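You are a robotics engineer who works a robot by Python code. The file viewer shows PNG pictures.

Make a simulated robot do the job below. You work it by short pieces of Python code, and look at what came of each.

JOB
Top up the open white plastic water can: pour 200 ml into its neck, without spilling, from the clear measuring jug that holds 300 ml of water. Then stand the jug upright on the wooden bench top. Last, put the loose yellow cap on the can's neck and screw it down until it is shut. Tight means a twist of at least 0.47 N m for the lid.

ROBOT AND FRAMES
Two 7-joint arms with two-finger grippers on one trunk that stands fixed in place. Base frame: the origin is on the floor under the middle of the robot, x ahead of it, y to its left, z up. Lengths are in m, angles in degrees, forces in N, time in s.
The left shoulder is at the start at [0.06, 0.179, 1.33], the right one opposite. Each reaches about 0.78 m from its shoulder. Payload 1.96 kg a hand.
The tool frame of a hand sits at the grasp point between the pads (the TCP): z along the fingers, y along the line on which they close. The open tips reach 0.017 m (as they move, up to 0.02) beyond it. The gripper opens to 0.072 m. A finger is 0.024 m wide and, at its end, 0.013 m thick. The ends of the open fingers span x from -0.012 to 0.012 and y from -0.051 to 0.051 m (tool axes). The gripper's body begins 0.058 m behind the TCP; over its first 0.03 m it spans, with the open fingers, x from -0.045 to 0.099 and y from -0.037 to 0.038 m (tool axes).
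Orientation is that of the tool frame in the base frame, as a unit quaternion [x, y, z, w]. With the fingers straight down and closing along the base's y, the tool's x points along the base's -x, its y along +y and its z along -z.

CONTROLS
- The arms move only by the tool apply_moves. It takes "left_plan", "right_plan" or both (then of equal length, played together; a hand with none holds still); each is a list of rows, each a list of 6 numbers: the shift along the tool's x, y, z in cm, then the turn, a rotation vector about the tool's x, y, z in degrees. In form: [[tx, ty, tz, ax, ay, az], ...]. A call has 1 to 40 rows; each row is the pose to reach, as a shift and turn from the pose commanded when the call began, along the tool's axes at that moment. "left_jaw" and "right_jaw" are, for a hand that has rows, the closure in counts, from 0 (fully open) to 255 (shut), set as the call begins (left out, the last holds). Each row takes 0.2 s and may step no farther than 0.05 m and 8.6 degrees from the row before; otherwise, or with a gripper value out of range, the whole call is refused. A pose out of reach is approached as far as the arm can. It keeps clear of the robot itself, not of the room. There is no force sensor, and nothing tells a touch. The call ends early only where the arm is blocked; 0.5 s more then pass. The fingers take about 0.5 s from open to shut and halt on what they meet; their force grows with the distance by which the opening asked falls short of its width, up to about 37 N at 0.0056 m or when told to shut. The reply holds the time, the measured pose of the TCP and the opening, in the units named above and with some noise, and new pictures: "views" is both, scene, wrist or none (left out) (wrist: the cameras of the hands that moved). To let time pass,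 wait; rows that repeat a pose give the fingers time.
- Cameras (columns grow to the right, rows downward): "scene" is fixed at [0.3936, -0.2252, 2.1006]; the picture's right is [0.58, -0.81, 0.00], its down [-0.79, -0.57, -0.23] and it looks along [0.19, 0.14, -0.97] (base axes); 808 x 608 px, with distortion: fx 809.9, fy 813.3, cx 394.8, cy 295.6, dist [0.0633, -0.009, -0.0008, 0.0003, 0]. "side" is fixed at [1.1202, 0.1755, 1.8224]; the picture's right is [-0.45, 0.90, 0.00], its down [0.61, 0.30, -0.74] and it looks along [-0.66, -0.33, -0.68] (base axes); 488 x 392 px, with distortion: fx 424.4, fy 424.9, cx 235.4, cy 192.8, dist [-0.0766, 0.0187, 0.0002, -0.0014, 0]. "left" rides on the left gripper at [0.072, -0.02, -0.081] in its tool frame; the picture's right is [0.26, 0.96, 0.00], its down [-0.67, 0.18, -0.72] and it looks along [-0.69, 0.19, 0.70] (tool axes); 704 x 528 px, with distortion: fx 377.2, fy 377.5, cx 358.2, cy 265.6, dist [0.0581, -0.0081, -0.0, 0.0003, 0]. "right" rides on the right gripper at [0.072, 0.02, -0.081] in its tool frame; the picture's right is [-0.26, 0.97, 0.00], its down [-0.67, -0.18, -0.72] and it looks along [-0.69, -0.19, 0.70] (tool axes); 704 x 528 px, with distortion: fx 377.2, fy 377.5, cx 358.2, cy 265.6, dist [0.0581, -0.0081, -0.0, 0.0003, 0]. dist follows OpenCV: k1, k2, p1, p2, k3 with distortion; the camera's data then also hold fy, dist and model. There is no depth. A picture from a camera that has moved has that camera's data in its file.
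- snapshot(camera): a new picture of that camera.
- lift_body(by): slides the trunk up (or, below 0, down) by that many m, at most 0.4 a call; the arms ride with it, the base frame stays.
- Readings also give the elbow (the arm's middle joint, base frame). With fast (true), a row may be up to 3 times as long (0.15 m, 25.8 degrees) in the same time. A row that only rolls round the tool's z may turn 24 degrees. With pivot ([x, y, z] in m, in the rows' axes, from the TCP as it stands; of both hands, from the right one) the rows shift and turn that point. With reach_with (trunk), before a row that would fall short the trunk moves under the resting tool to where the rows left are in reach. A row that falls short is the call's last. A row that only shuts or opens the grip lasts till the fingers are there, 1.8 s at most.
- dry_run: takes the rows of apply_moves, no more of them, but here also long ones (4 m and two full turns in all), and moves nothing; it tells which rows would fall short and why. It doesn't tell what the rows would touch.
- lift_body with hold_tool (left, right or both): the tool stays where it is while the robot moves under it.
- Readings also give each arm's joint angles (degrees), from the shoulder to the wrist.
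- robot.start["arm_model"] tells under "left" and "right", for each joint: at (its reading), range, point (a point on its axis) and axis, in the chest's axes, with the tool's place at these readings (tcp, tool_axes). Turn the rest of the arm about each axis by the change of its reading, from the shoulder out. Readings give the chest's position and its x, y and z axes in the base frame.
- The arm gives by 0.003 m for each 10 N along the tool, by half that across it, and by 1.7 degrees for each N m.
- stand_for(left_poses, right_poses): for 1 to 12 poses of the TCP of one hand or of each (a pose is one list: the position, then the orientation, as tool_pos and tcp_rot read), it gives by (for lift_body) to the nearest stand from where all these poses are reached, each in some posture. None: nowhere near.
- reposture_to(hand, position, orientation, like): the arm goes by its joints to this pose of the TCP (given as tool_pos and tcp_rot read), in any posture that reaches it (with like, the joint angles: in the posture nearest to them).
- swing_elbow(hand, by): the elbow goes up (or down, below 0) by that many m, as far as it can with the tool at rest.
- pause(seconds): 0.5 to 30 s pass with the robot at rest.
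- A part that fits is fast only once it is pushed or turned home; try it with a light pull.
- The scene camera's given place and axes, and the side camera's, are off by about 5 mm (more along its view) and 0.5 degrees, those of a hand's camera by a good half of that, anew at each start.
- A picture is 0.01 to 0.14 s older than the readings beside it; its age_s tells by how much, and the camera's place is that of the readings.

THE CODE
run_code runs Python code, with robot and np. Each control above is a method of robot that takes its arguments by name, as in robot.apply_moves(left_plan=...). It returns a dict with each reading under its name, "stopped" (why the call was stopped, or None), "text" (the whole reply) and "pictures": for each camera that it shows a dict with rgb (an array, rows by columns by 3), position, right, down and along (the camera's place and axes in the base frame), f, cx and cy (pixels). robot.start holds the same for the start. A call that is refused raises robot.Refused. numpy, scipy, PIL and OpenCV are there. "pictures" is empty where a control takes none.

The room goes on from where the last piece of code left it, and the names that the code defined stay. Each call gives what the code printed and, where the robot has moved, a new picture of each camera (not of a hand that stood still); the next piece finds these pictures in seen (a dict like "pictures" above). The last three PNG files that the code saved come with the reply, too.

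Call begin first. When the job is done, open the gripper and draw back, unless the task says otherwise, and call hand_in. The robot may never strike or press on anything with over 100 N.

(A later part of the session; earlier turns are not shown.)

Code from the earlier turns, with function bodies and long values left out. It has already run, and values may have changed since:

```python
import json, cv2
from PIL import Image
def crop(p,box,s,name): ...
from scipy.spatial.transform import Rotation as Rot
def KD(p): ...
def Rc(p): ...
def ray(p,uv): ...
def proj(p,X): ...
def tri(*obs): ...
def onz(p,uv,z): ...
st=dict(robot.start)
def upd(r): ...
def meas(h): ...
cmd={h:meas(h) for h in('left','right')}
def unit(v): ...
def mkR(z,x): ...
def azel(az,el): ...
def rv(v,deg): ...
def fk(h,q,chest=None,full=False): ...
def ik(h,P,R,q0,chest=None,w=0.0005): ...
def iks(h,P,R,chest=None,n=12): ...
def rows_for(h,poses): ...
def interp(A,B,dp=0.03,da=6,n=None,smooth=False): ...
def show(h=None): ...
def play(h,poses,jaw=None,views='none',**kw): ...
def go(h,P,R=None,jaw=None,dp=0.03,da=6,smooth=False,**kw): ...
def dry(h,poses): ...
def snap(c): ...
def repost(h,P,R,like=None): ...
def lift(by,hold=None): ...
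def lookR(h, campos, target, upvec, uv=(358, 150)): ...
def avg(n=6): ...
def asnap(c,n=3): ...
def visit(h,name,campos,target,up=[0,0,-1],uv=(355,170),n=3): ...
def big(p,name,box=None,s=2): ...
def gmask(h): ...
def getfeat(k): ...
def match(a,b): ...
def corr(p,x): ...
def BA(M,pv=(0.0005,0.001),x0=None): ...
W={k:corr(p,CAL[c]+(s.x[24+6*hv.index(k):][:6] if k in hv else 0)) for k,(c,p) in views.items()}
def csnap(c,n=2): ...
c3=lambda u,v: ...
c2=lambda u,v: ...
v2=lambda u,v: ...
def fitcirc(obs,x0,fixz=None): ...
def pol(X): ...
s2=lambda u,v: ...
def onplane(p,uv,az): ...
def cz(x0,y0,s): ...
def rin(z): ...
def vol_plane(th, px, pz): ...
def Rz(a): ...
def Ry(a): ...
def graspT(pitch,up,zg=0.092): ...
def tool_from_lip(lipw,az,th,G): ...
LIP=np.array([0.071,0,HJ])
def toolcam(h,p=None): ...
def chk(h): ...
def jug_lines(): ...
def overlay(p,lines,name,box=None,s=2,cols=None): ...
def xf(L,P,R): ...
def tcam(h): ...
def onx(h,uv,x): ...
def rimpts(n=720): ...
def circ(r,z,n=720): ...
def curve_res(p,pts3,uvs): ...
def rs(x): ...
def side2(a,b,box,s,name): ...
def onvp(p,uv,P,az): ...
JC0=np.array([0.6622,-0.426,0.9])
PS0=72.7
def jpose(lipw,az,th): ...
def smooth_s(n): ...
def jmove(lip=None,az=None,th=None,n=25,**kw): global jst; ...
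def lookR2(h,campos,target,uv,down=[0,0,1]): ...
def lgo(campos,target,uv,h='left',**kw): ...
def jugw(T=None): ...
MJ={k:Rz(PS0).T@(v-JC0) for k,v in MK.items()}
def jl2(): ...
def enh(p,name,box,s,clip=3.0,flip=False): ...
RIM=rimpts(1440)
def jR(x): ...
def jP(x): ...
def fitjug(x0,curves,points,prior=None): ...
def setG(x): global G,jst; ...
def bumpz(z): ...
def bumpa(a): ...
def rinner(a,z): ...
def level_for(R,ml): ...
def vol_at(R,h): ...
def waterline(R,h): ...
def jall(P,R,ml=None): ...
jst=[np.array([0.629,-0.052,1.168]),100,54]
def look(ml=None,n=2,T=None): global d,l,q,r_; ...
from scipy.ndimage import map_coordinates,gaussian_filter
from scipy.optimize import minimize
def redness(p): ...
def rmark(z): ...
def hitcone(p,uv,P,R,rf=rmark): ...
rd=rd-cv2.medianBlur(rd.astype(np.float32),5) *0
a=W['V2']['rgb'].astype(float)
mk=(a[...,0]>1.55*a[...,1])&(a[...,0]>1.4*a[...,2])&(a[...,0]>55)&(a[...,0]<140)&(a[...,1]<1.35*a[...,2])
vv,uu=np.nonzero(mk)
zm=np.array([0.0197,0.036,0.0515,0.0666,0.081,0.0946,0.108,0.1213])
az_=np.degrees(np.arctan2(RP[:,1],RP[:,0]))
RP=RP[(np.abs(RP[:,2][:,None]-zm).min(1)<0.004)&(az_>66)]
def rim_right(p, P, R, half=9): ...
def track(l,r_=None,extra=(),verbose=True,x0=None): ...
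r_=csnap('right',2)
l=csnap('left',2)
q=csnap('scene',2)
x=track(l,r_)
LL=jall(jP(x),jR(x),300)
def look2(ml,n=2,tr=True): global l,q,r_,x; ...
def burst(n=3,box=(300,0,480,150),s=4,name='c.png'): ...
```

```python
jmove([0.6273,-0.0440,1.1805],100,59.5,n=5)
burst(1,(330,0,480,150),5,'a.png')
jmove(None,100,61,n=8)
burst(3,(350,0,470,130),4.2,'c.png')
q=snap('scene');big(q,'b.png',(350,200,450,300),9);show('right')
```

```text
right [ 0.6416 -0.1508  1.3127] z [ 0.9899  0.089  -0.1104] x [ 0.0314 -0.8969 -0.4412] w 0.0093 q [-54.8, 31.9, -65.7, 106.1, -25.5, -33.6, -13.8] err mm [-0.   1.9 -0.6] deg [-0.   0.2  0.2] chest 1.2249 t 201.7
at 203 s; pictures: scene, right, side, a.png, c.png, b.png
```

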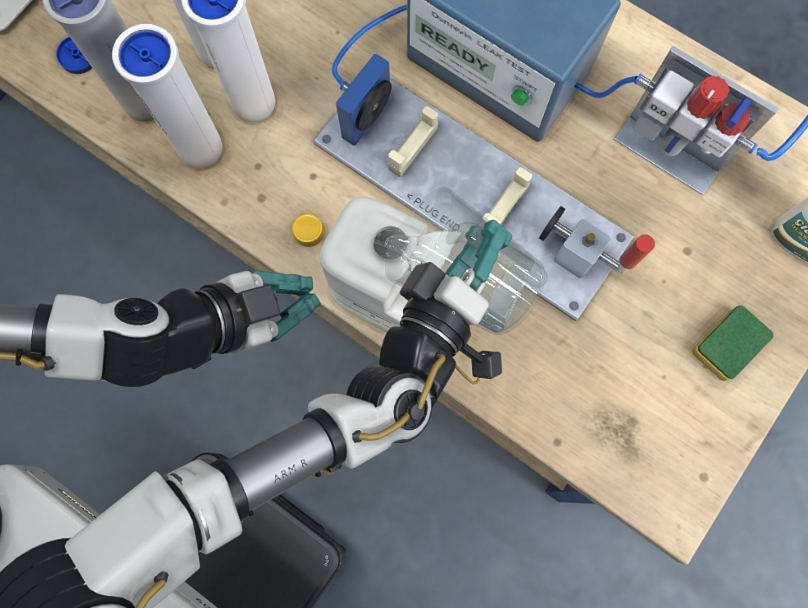

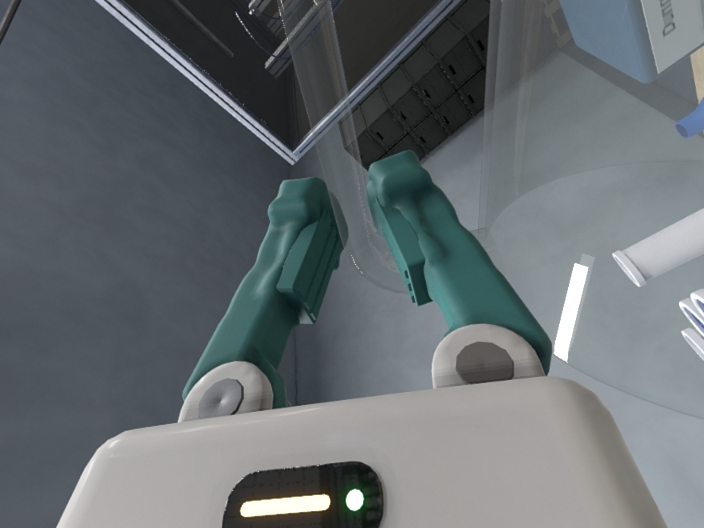

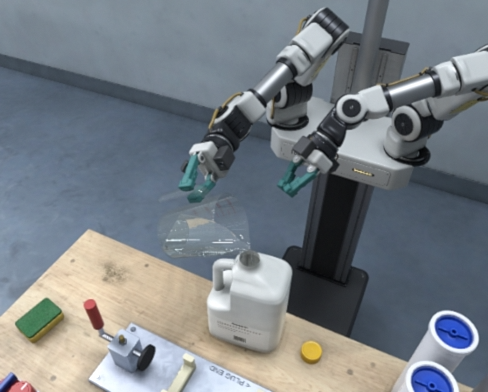

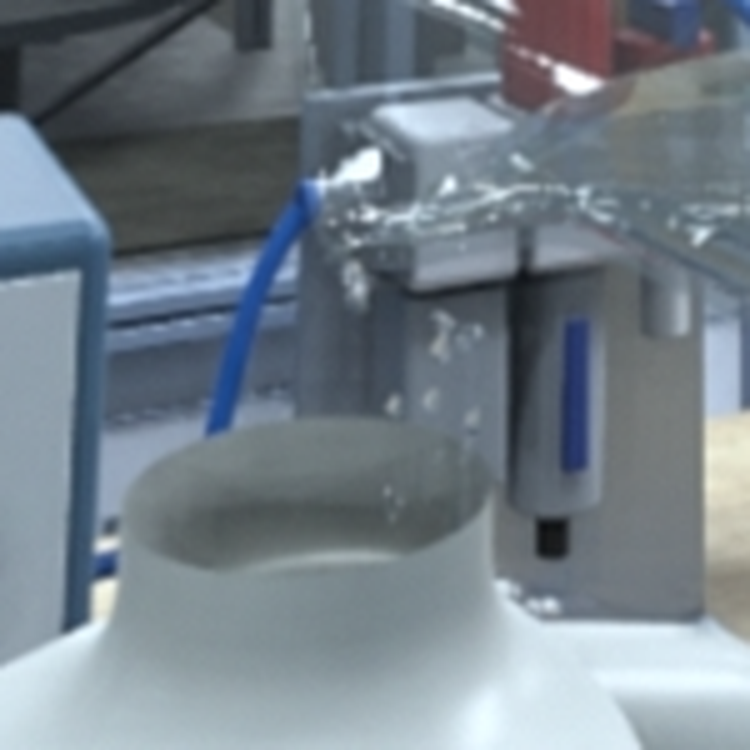

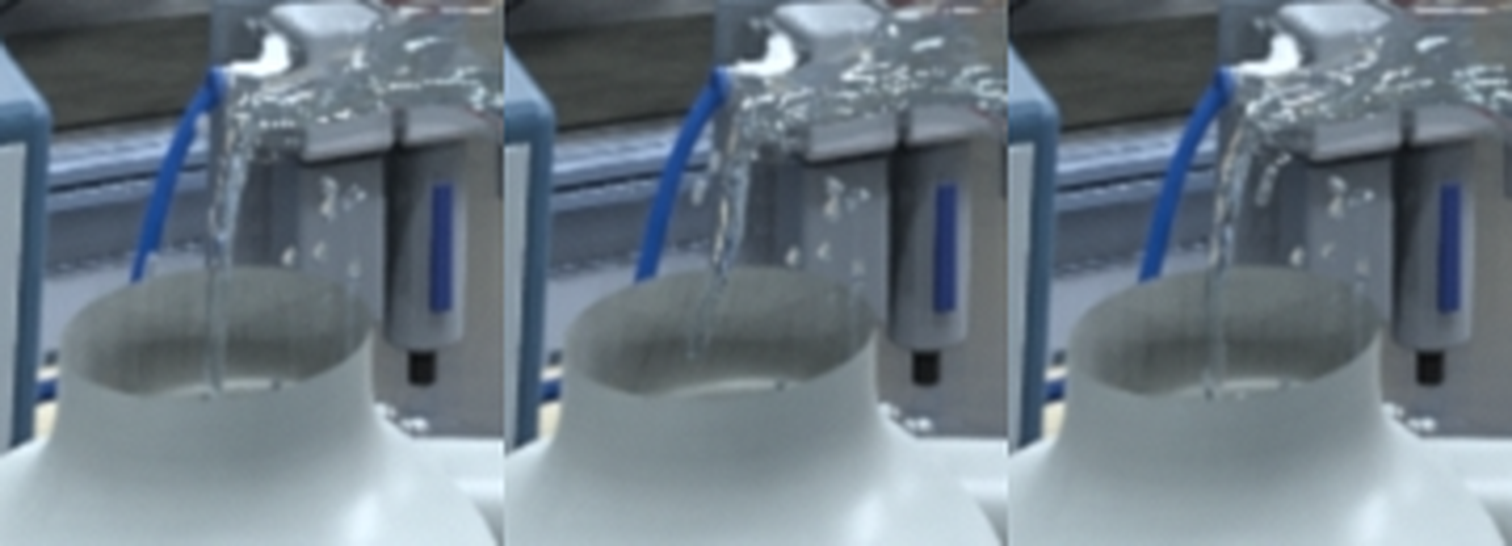

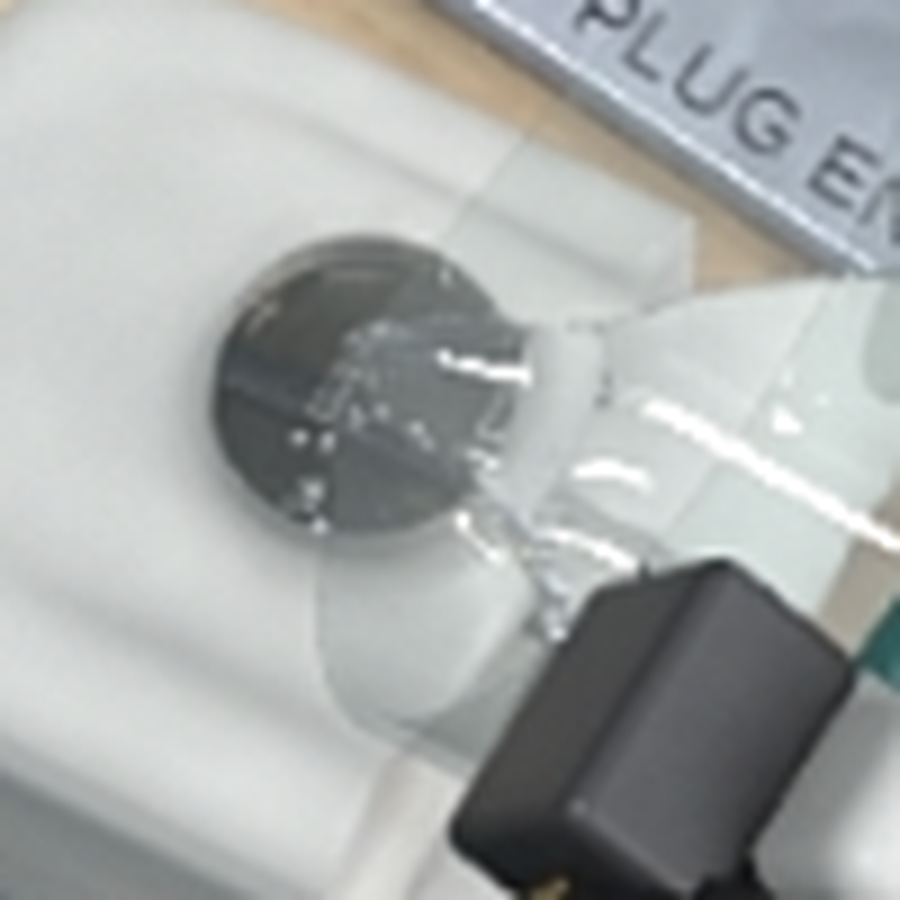

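```python
def jtilt(th,rate=0.5,lip=None):
    global jst
    n=int(max(2,np.ceil(abs(th-jst[2])/rate/0.2)));B=[jst[0] if lip is None else np.array(lip,float),jst[1],th]
    path=[jpose(*[a+(b-a)*s for a,b in zip(jst,B)]) for s in np.arange(1,n+1)/n]
    r=play('right',path);jst=B;return r
jtilt(64.5,0.5,[0.6273,-0.0445,1.1805])
burst(3,(350,0,470,130),4.2,'c.png')
upd(robot.pause(seconds=3));show('right');look2(200,1)
```

```text
right [ 0.6385 -0.1435  1.3202] z [ 0.9915  0.0813 -0.1018] x [ 0.0361 -0.9222 -0.385 ] w 0.0093 q [-57.7, 32.0, -68.0, 106.0, -24.7, -32.1, -17.2] err mm [-1.7  1.5  0.5] deg [-0.1 -0.   0.2] chest 1.2249 t 218.2
tracked [  0.6263  -0.0445   1.1805 100.1201  64.4711   0.0868] delta [ 0.01  0.08  0.16 -0.54 -0.   -0.02] rim pts 54 nominal [array([ 0.6273, -0.0445,  1.1805]), 100, 64.5]
at 219 s; pictures: scene, right, side, c.png, a.png, b.png
```

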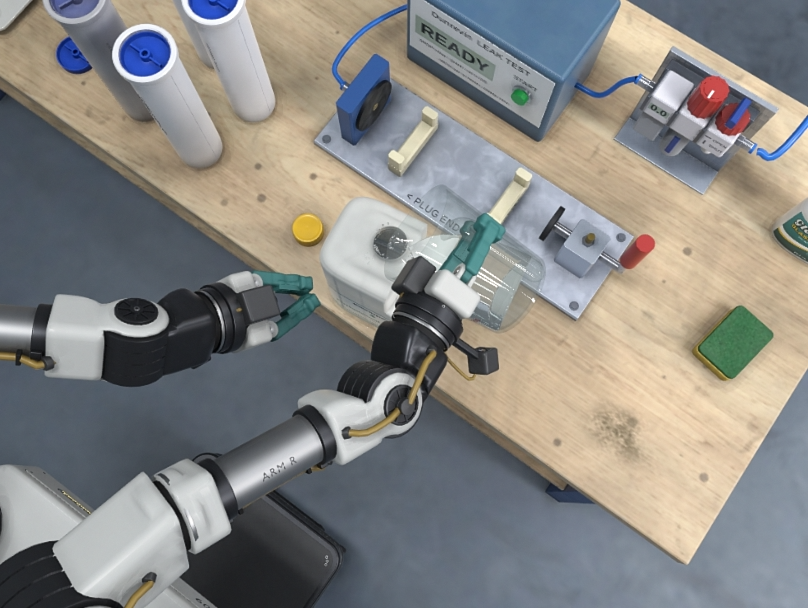

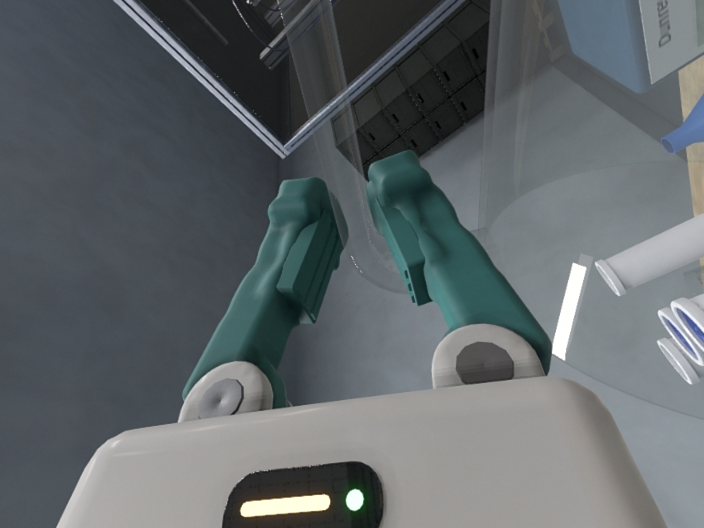

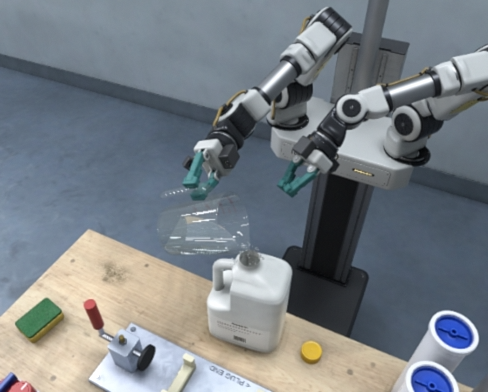

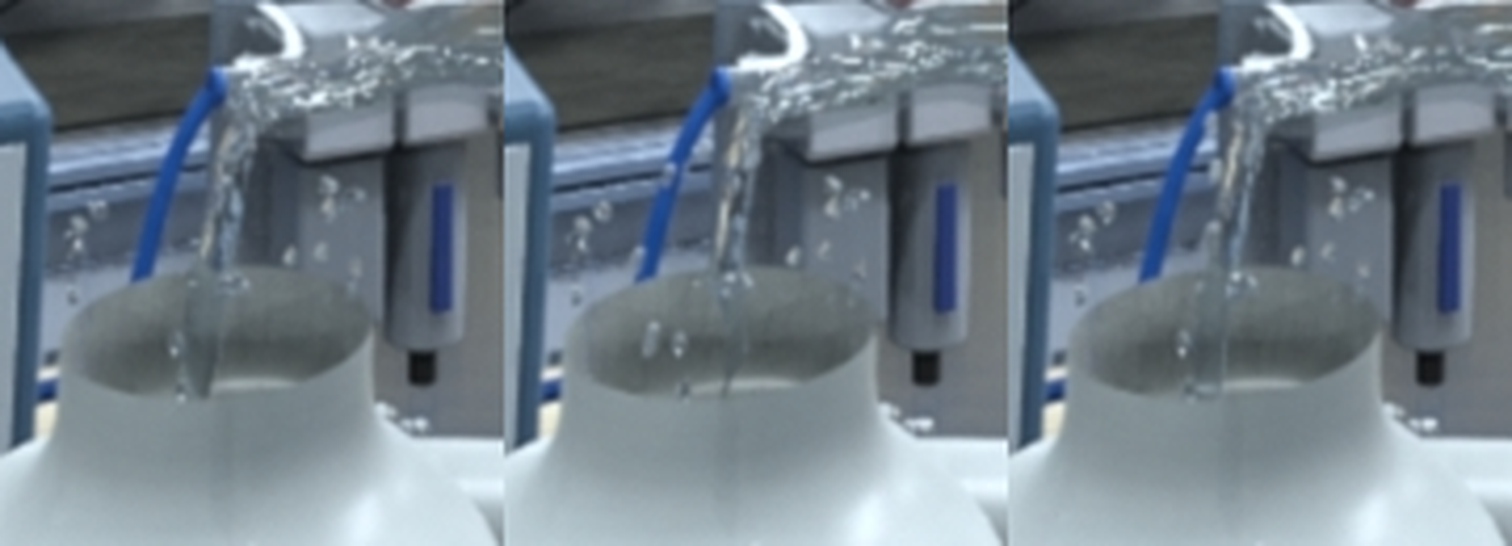

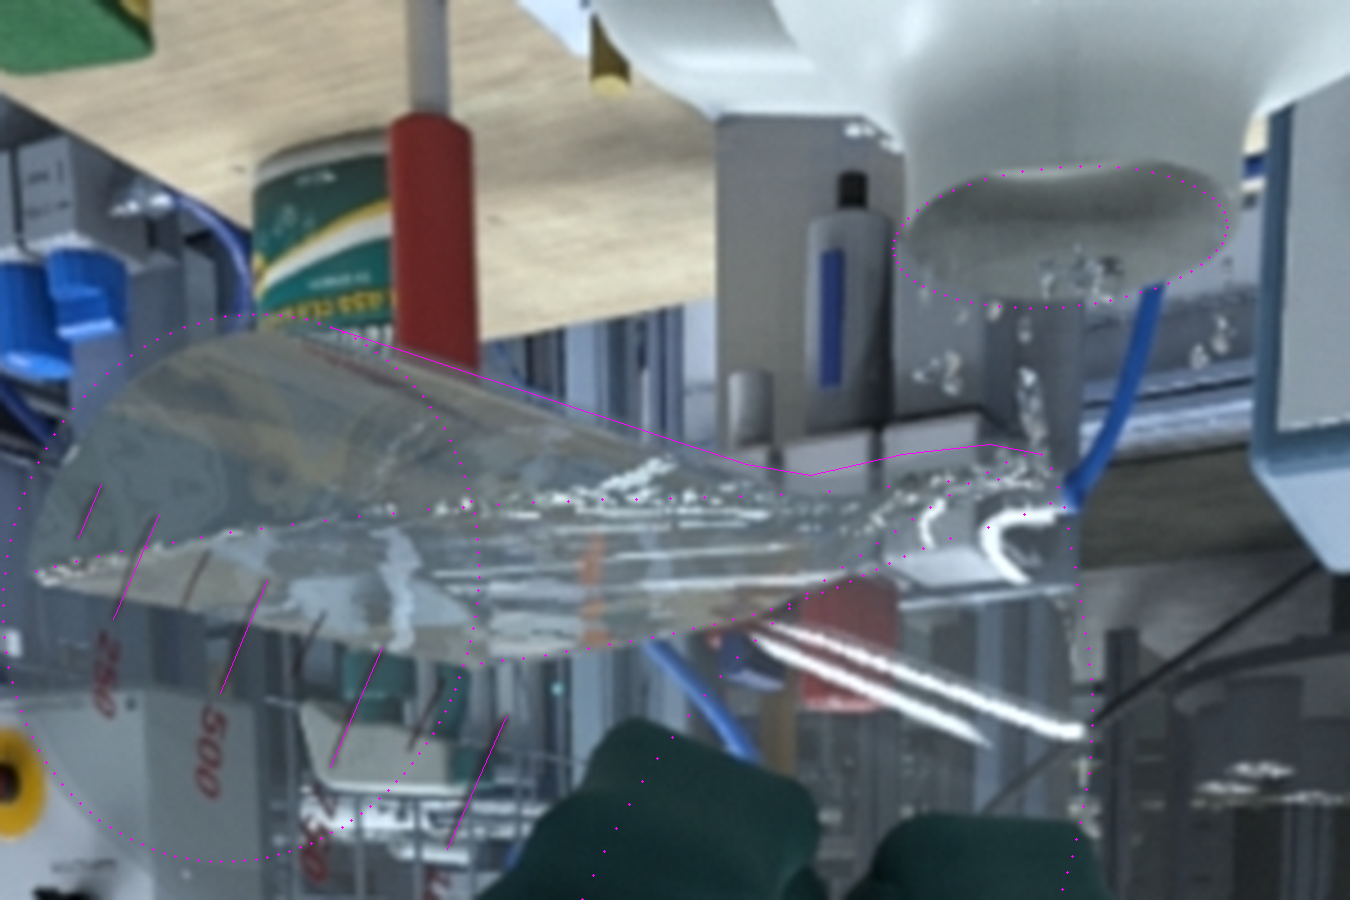

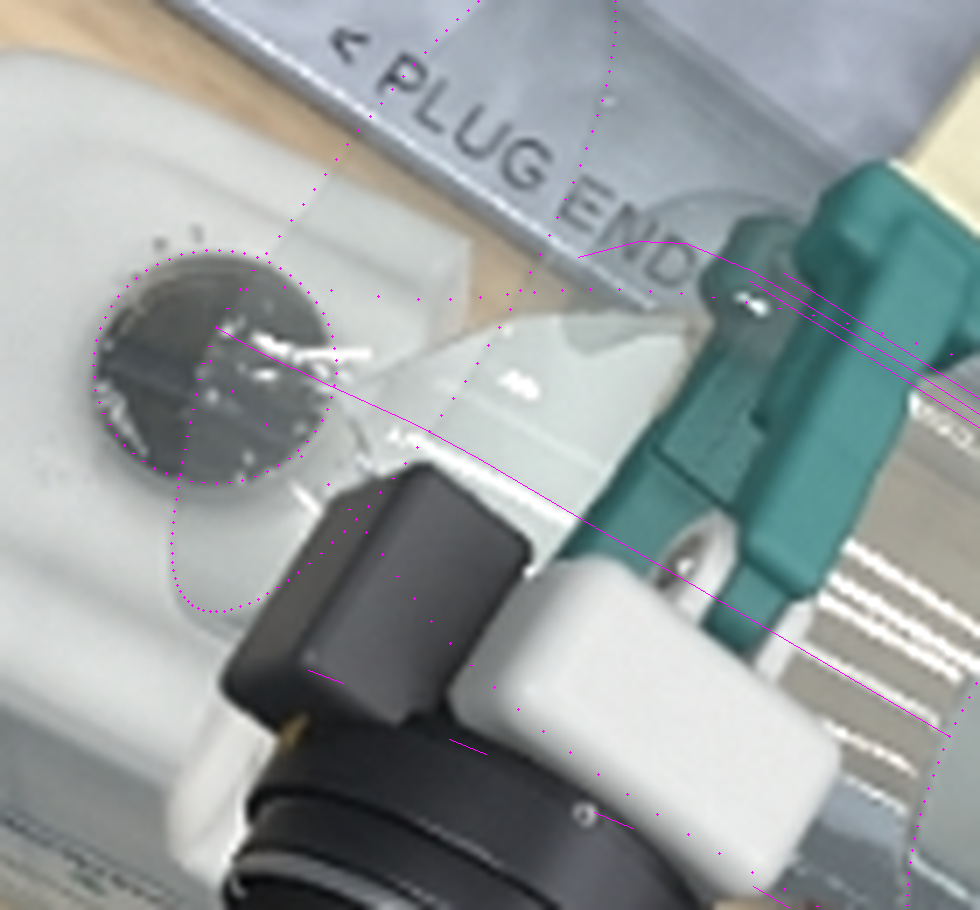

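```python
jtilt(68.5,0.45)
burst(2,(350,0,470,130),5,'c.png')
upd(robot.pause(seconds=2));t_stop=st['time_s']
lA=csnap('left',1)
jtilt(64,3.0,[0.6273,-0.0445,1.1815]);jmove([0.6275,-0.046,1.186],100,56,n=15);upd(robot.pause(seconds=4));show('right');look2(125,3)
```

```text
right [ 0.643  -0.1634  1.308 ] z [ 0.9889  0.0963 -0.1131] x [ 0.0249 -0.8581 -0.5129] w 0.0093 q [-51.2, 31.5, -63.7, 105.8, -27.8, -35.2, -8.4] err mm [-0.8  2.3 -0.8] deg [-0.3 -0.1  0.1] chest 1.2245 t 244.8
tracked [  0.624   -0.0459   1.1863 100.3913  55.7628   0.6504] delta [ 0.14  0.57  0.76 -0.73  0.08 -0.19] rim pts 62 nominal [array([ 0.6275, -0.046 ,  1.186 ]), 100, 56]
at 245 s; pictures: scene, right, side, c.png, a.png, b.png
```

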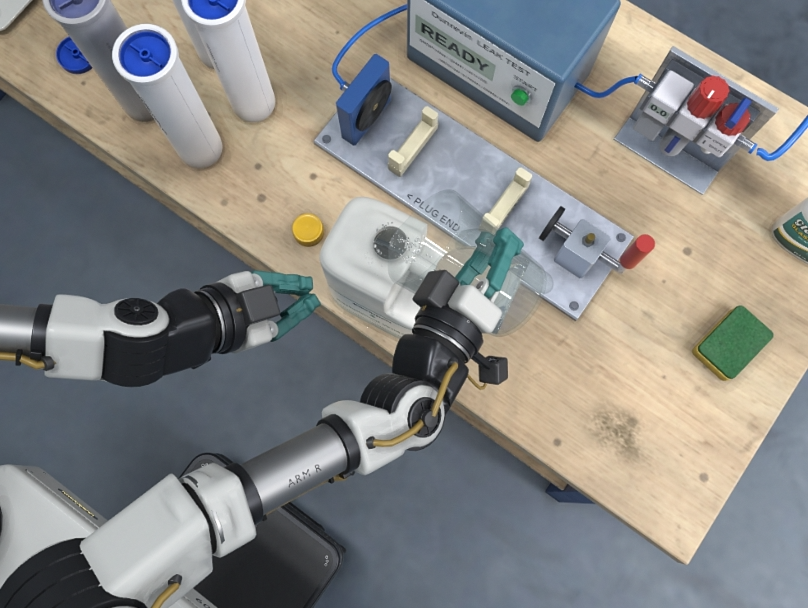

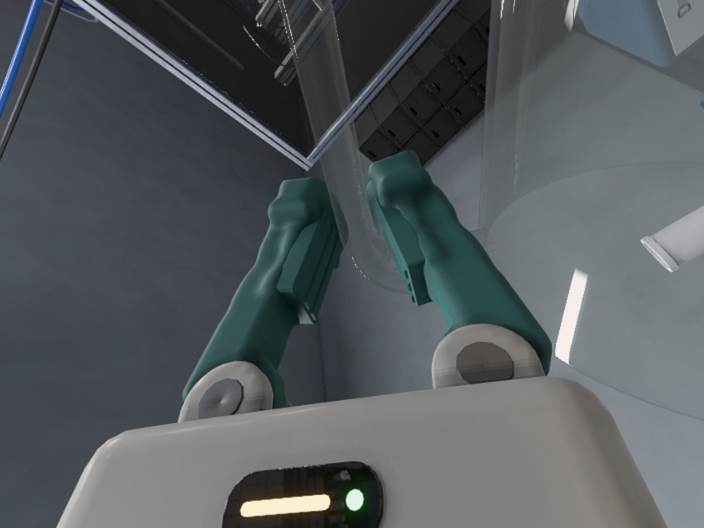

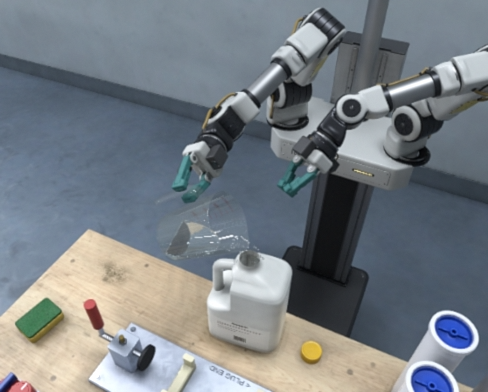

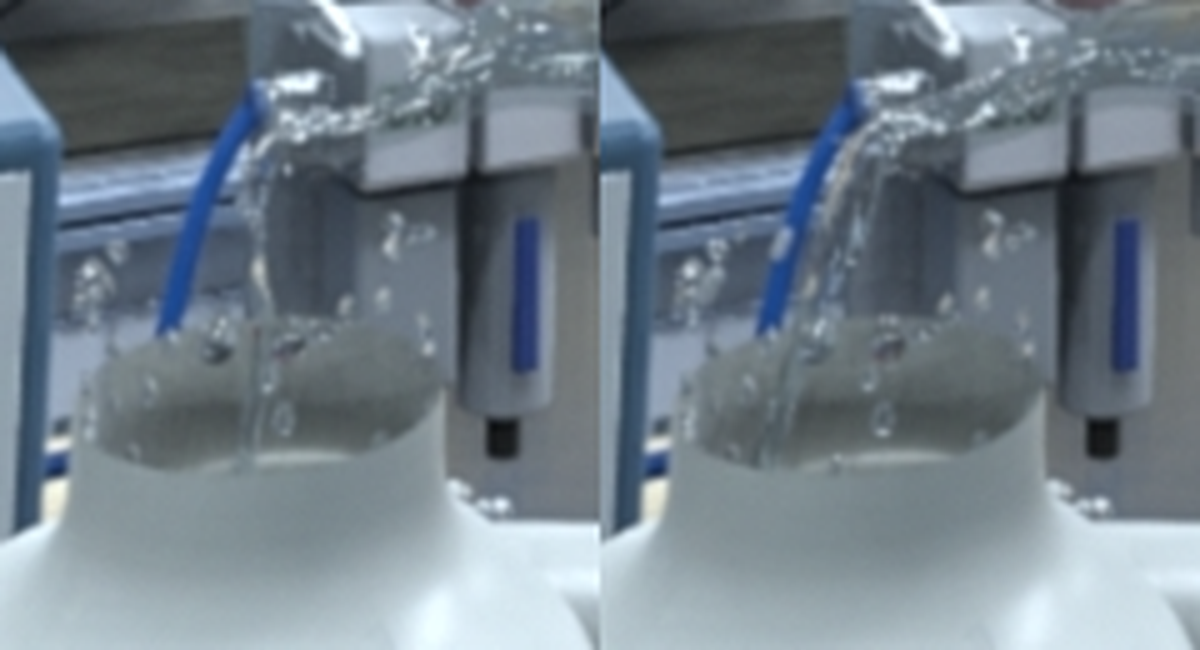

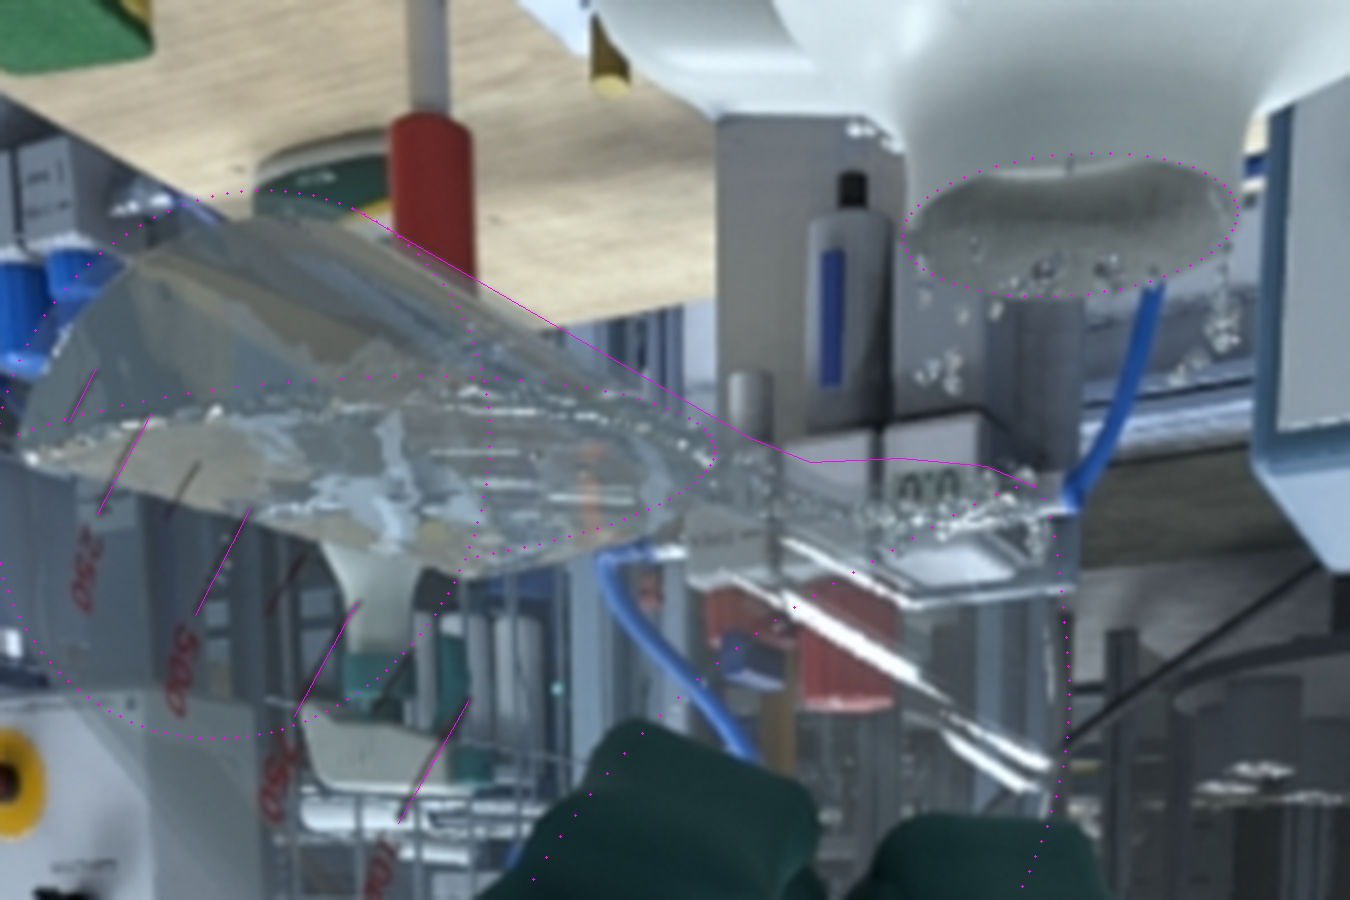

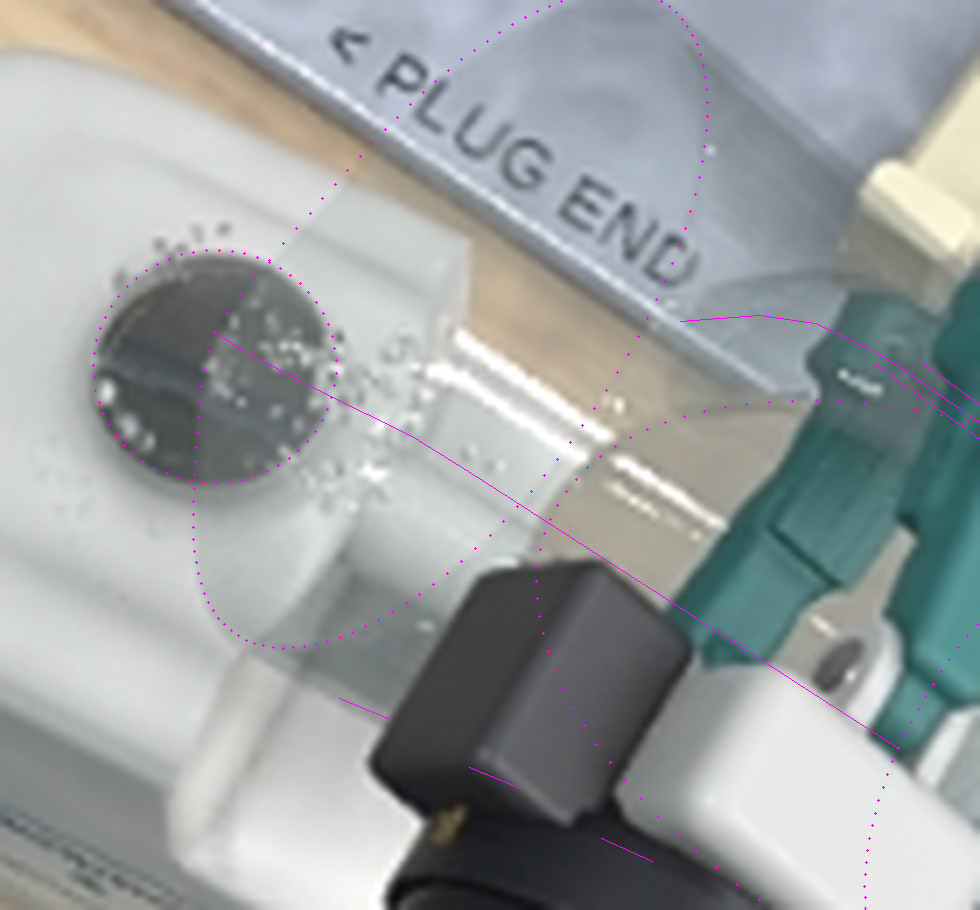

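```python
l56,x56=l,x.copy();big(l,'c.png',(180,60,360,150),8)
jmove([0.625,-0.10,1.25],100,30,n=25);jmove([0.61,-0.13,1.33],100,-1,n=25);upd(robot.pause(seconds=4));show('right')
P,R=jugw();tgt=P+R@MJ['125b'];print(tgt)
lgo(tgt+0.19*azel(158,6),tgt,(350,95));upd(robot.pause(seconds=3))
l=csnap('left',3);r_=csnap('right',2);x=track(l,r_)
overlay(l,jall(jP(x),jR(x),140),'a.png',(200,0,520,220),4.5);show()
```

```text
right [ 0.633  -0.2967  1.2952] z [ 0.966   0.225  -0.1273] x [-0.1195 -0.0479 -0.9917] w 0.0097 q [-13.1, 29.7, -44.2, 99.2, -53.2, -53.6, 57.6] err mm [-1.6  0.2 -0.4] deg [ 0.  -0.1  0. ] chest 1.2244 t 259.5
[ 0.571  -0.1886  1.204 ]
[ 0.4934 -0.1543  1.2517] [ 0.8266 -0.3221 -0.4615] every row is in reach
tracked [  0.6073  -0.13     1.3227 116.391    1.5913 -15.5991] delta [-2.41 -0.88  0.79  0.06 -0.9   0.14] rim pts 51 nominal [array([ 0.61, -0.13,  1.33]), 100, -1]
left [ 0.4916 -0.1558  1.252 ] z [ 0.8279 -0.3202 -0.4604] x [-0.3217  0.4013 -0.8576] w 0.0 q [13.7, 35.2, 73.3, 107.3, 68.7, -46.5, -97.1] err mm [-1.8 -1.5  0.3] deg [ 0.3 -0.2 -0. ] chest 1.2251 t 264.2
right [ 0.633  -0.2973  1.2951] z [ 0.966   0.225  -0.1273] x [-0.1195 -0.0479 -0.9917] w 0.0097 q [-13.1, 29.7, -44.2, 99.2, -53.2, -53.6, 57.6] err mm [-1.6 -0.4 -0.5] deg [ 0.  -0.1  0. ] chest 1.2251 t 264.2
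at 264 s; pictures: scene, right, left, side, c.png, a.png
```

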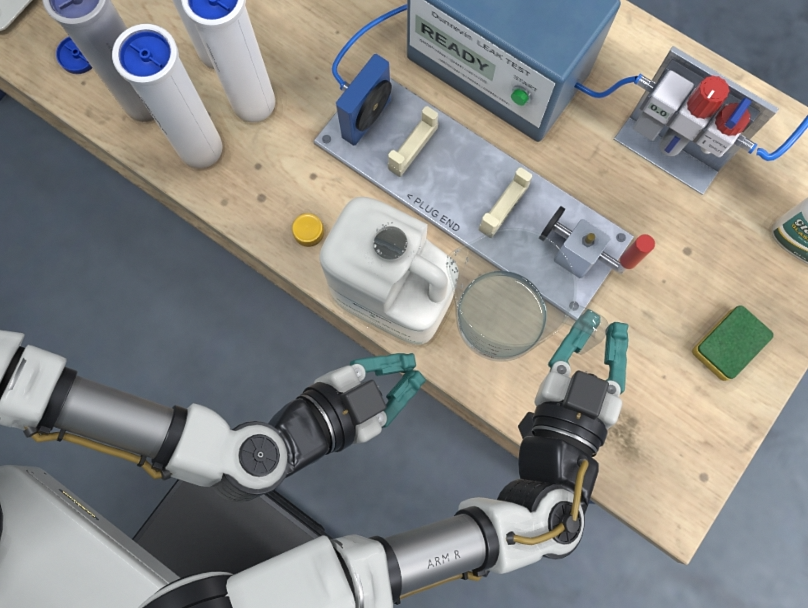

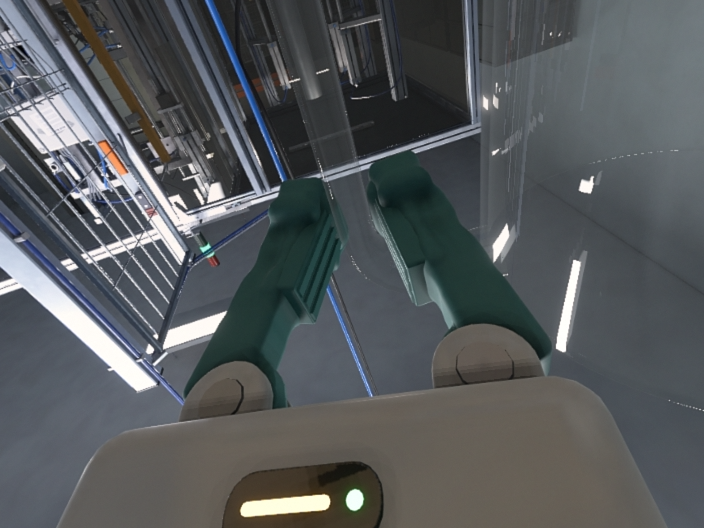

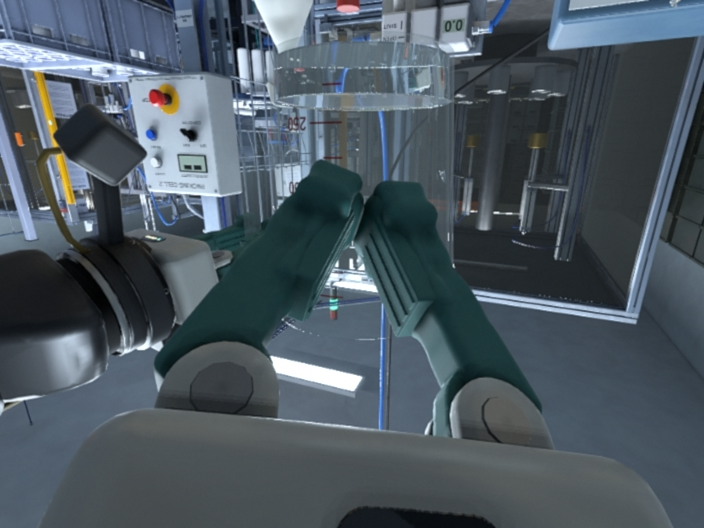

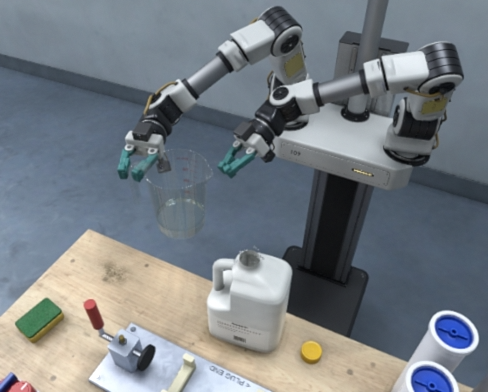

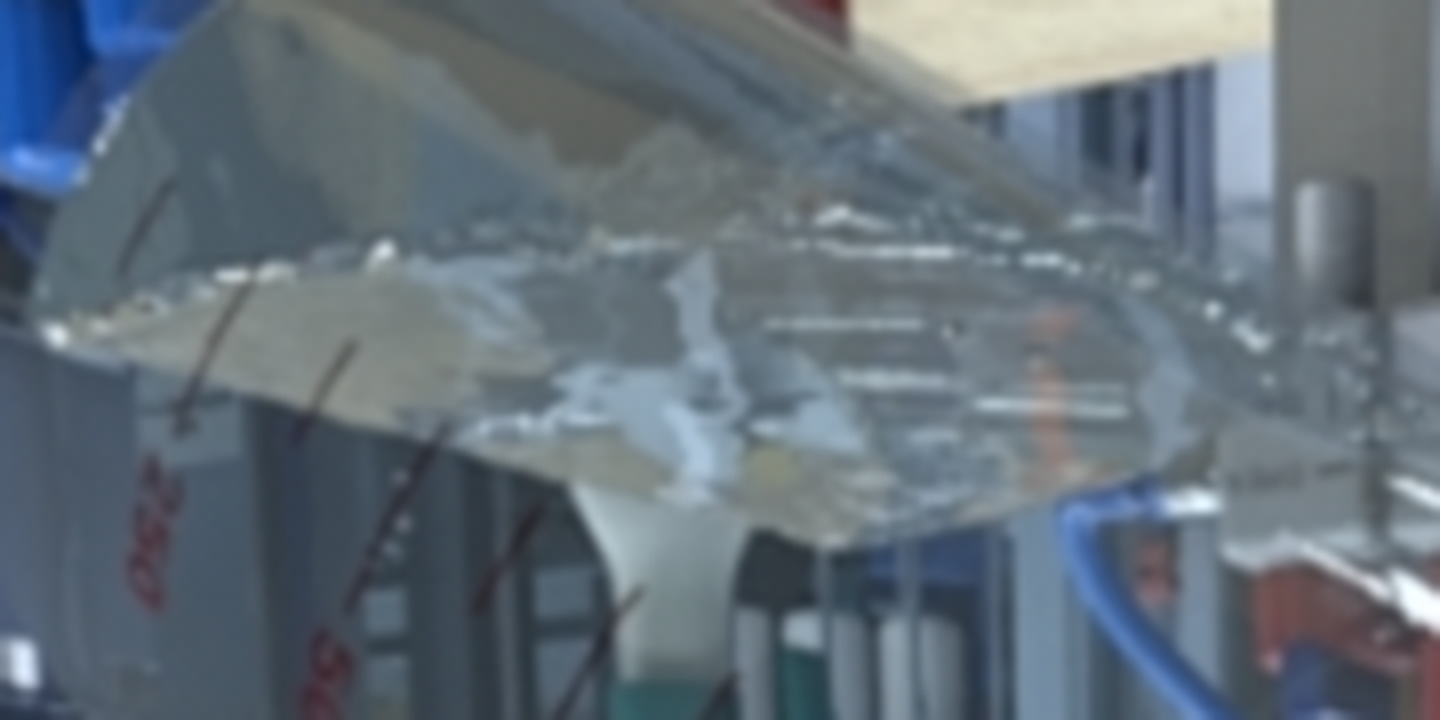

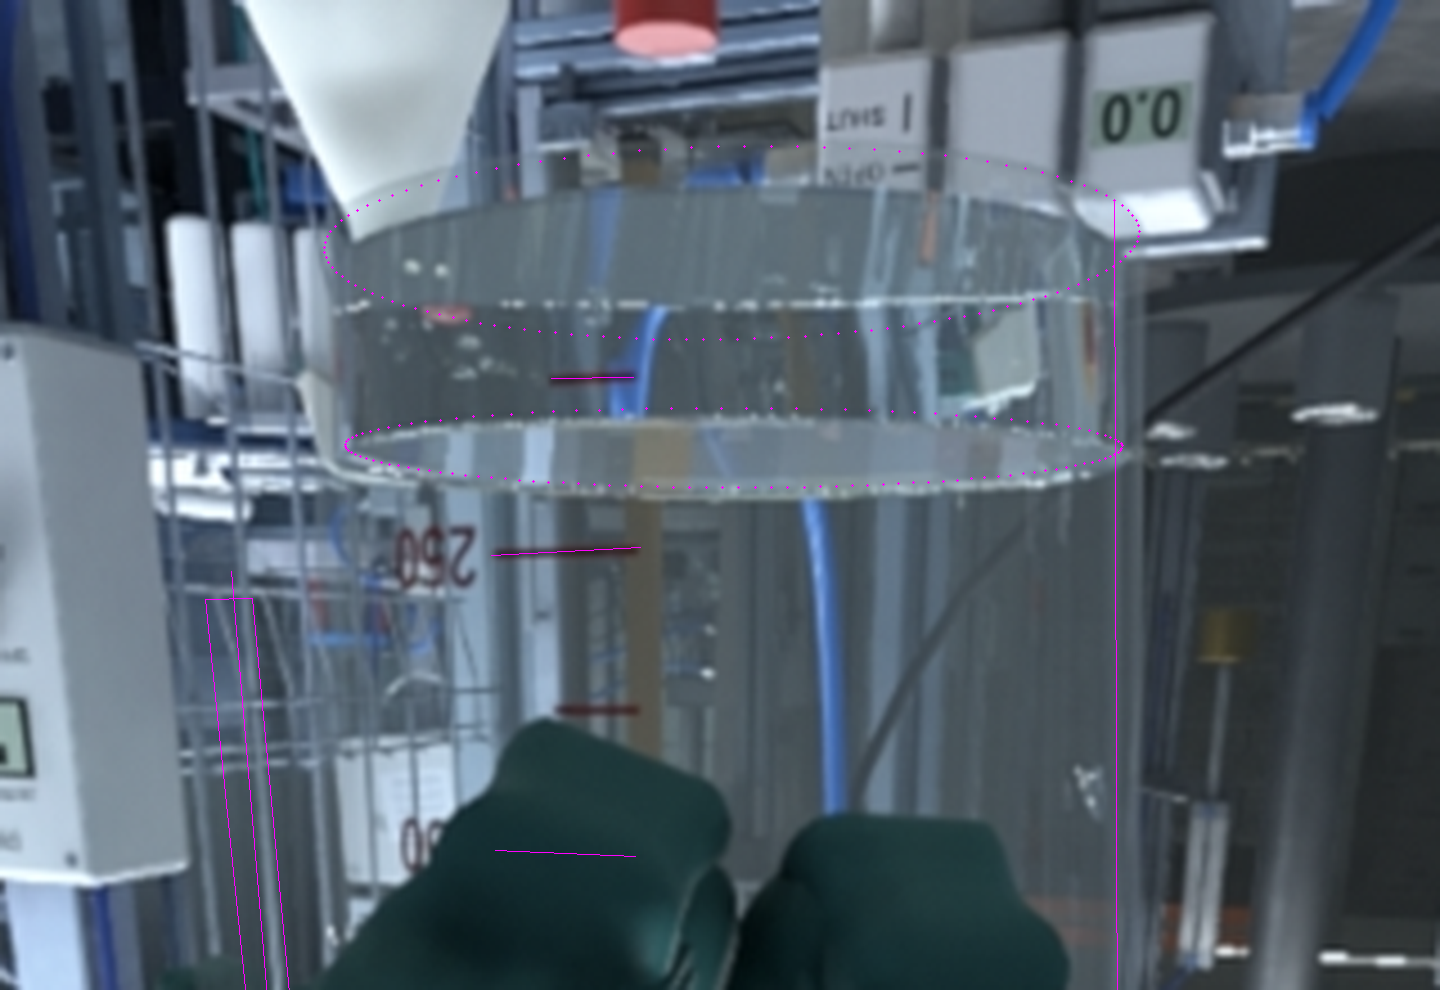

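```python
lU1=l
lgo([0.40,0.03,1.25],[0.625,-0.085,1.17],(350,90))
jmove([0.625,-0.10,1.25],100,30,n=25);jmove([0.6275,-0.048,1.192],100,58,n=28);upd(robot.pause(seconds=3));show('right');look2(146,2)
```

```text
[ 0.497  -0.0165  1.2575] [ 0.7024 -0.3467 -0.6217] every row is in reach
right [ 0.6428 -0.1614  1.3194] z [ 0.9896  0.0892 -0.1128] x [ 0.0227 -0.8713 -0.4902] w 0.0093 q [-52.4, 30.0, -64.3, 105.3, -28.4, -33.2, -10.1] err mm [-0.2  2.   0.5] deg [ 0.2  0.1 -0.1] chest 1.2237 t 280.1
tracked [  0.6273  -0.0487   1.1905 100.5516  58.3741  -0.5163] delta [-0.29 -0.5   0.28 -0.74  0.04 -0.79] rim pts 55 nominal [array([ 0.6275, -0.048 ,  1.192 ]), 100, 58]
at 280 s; pictures: scene, right, left, side, a.png, b.png
```

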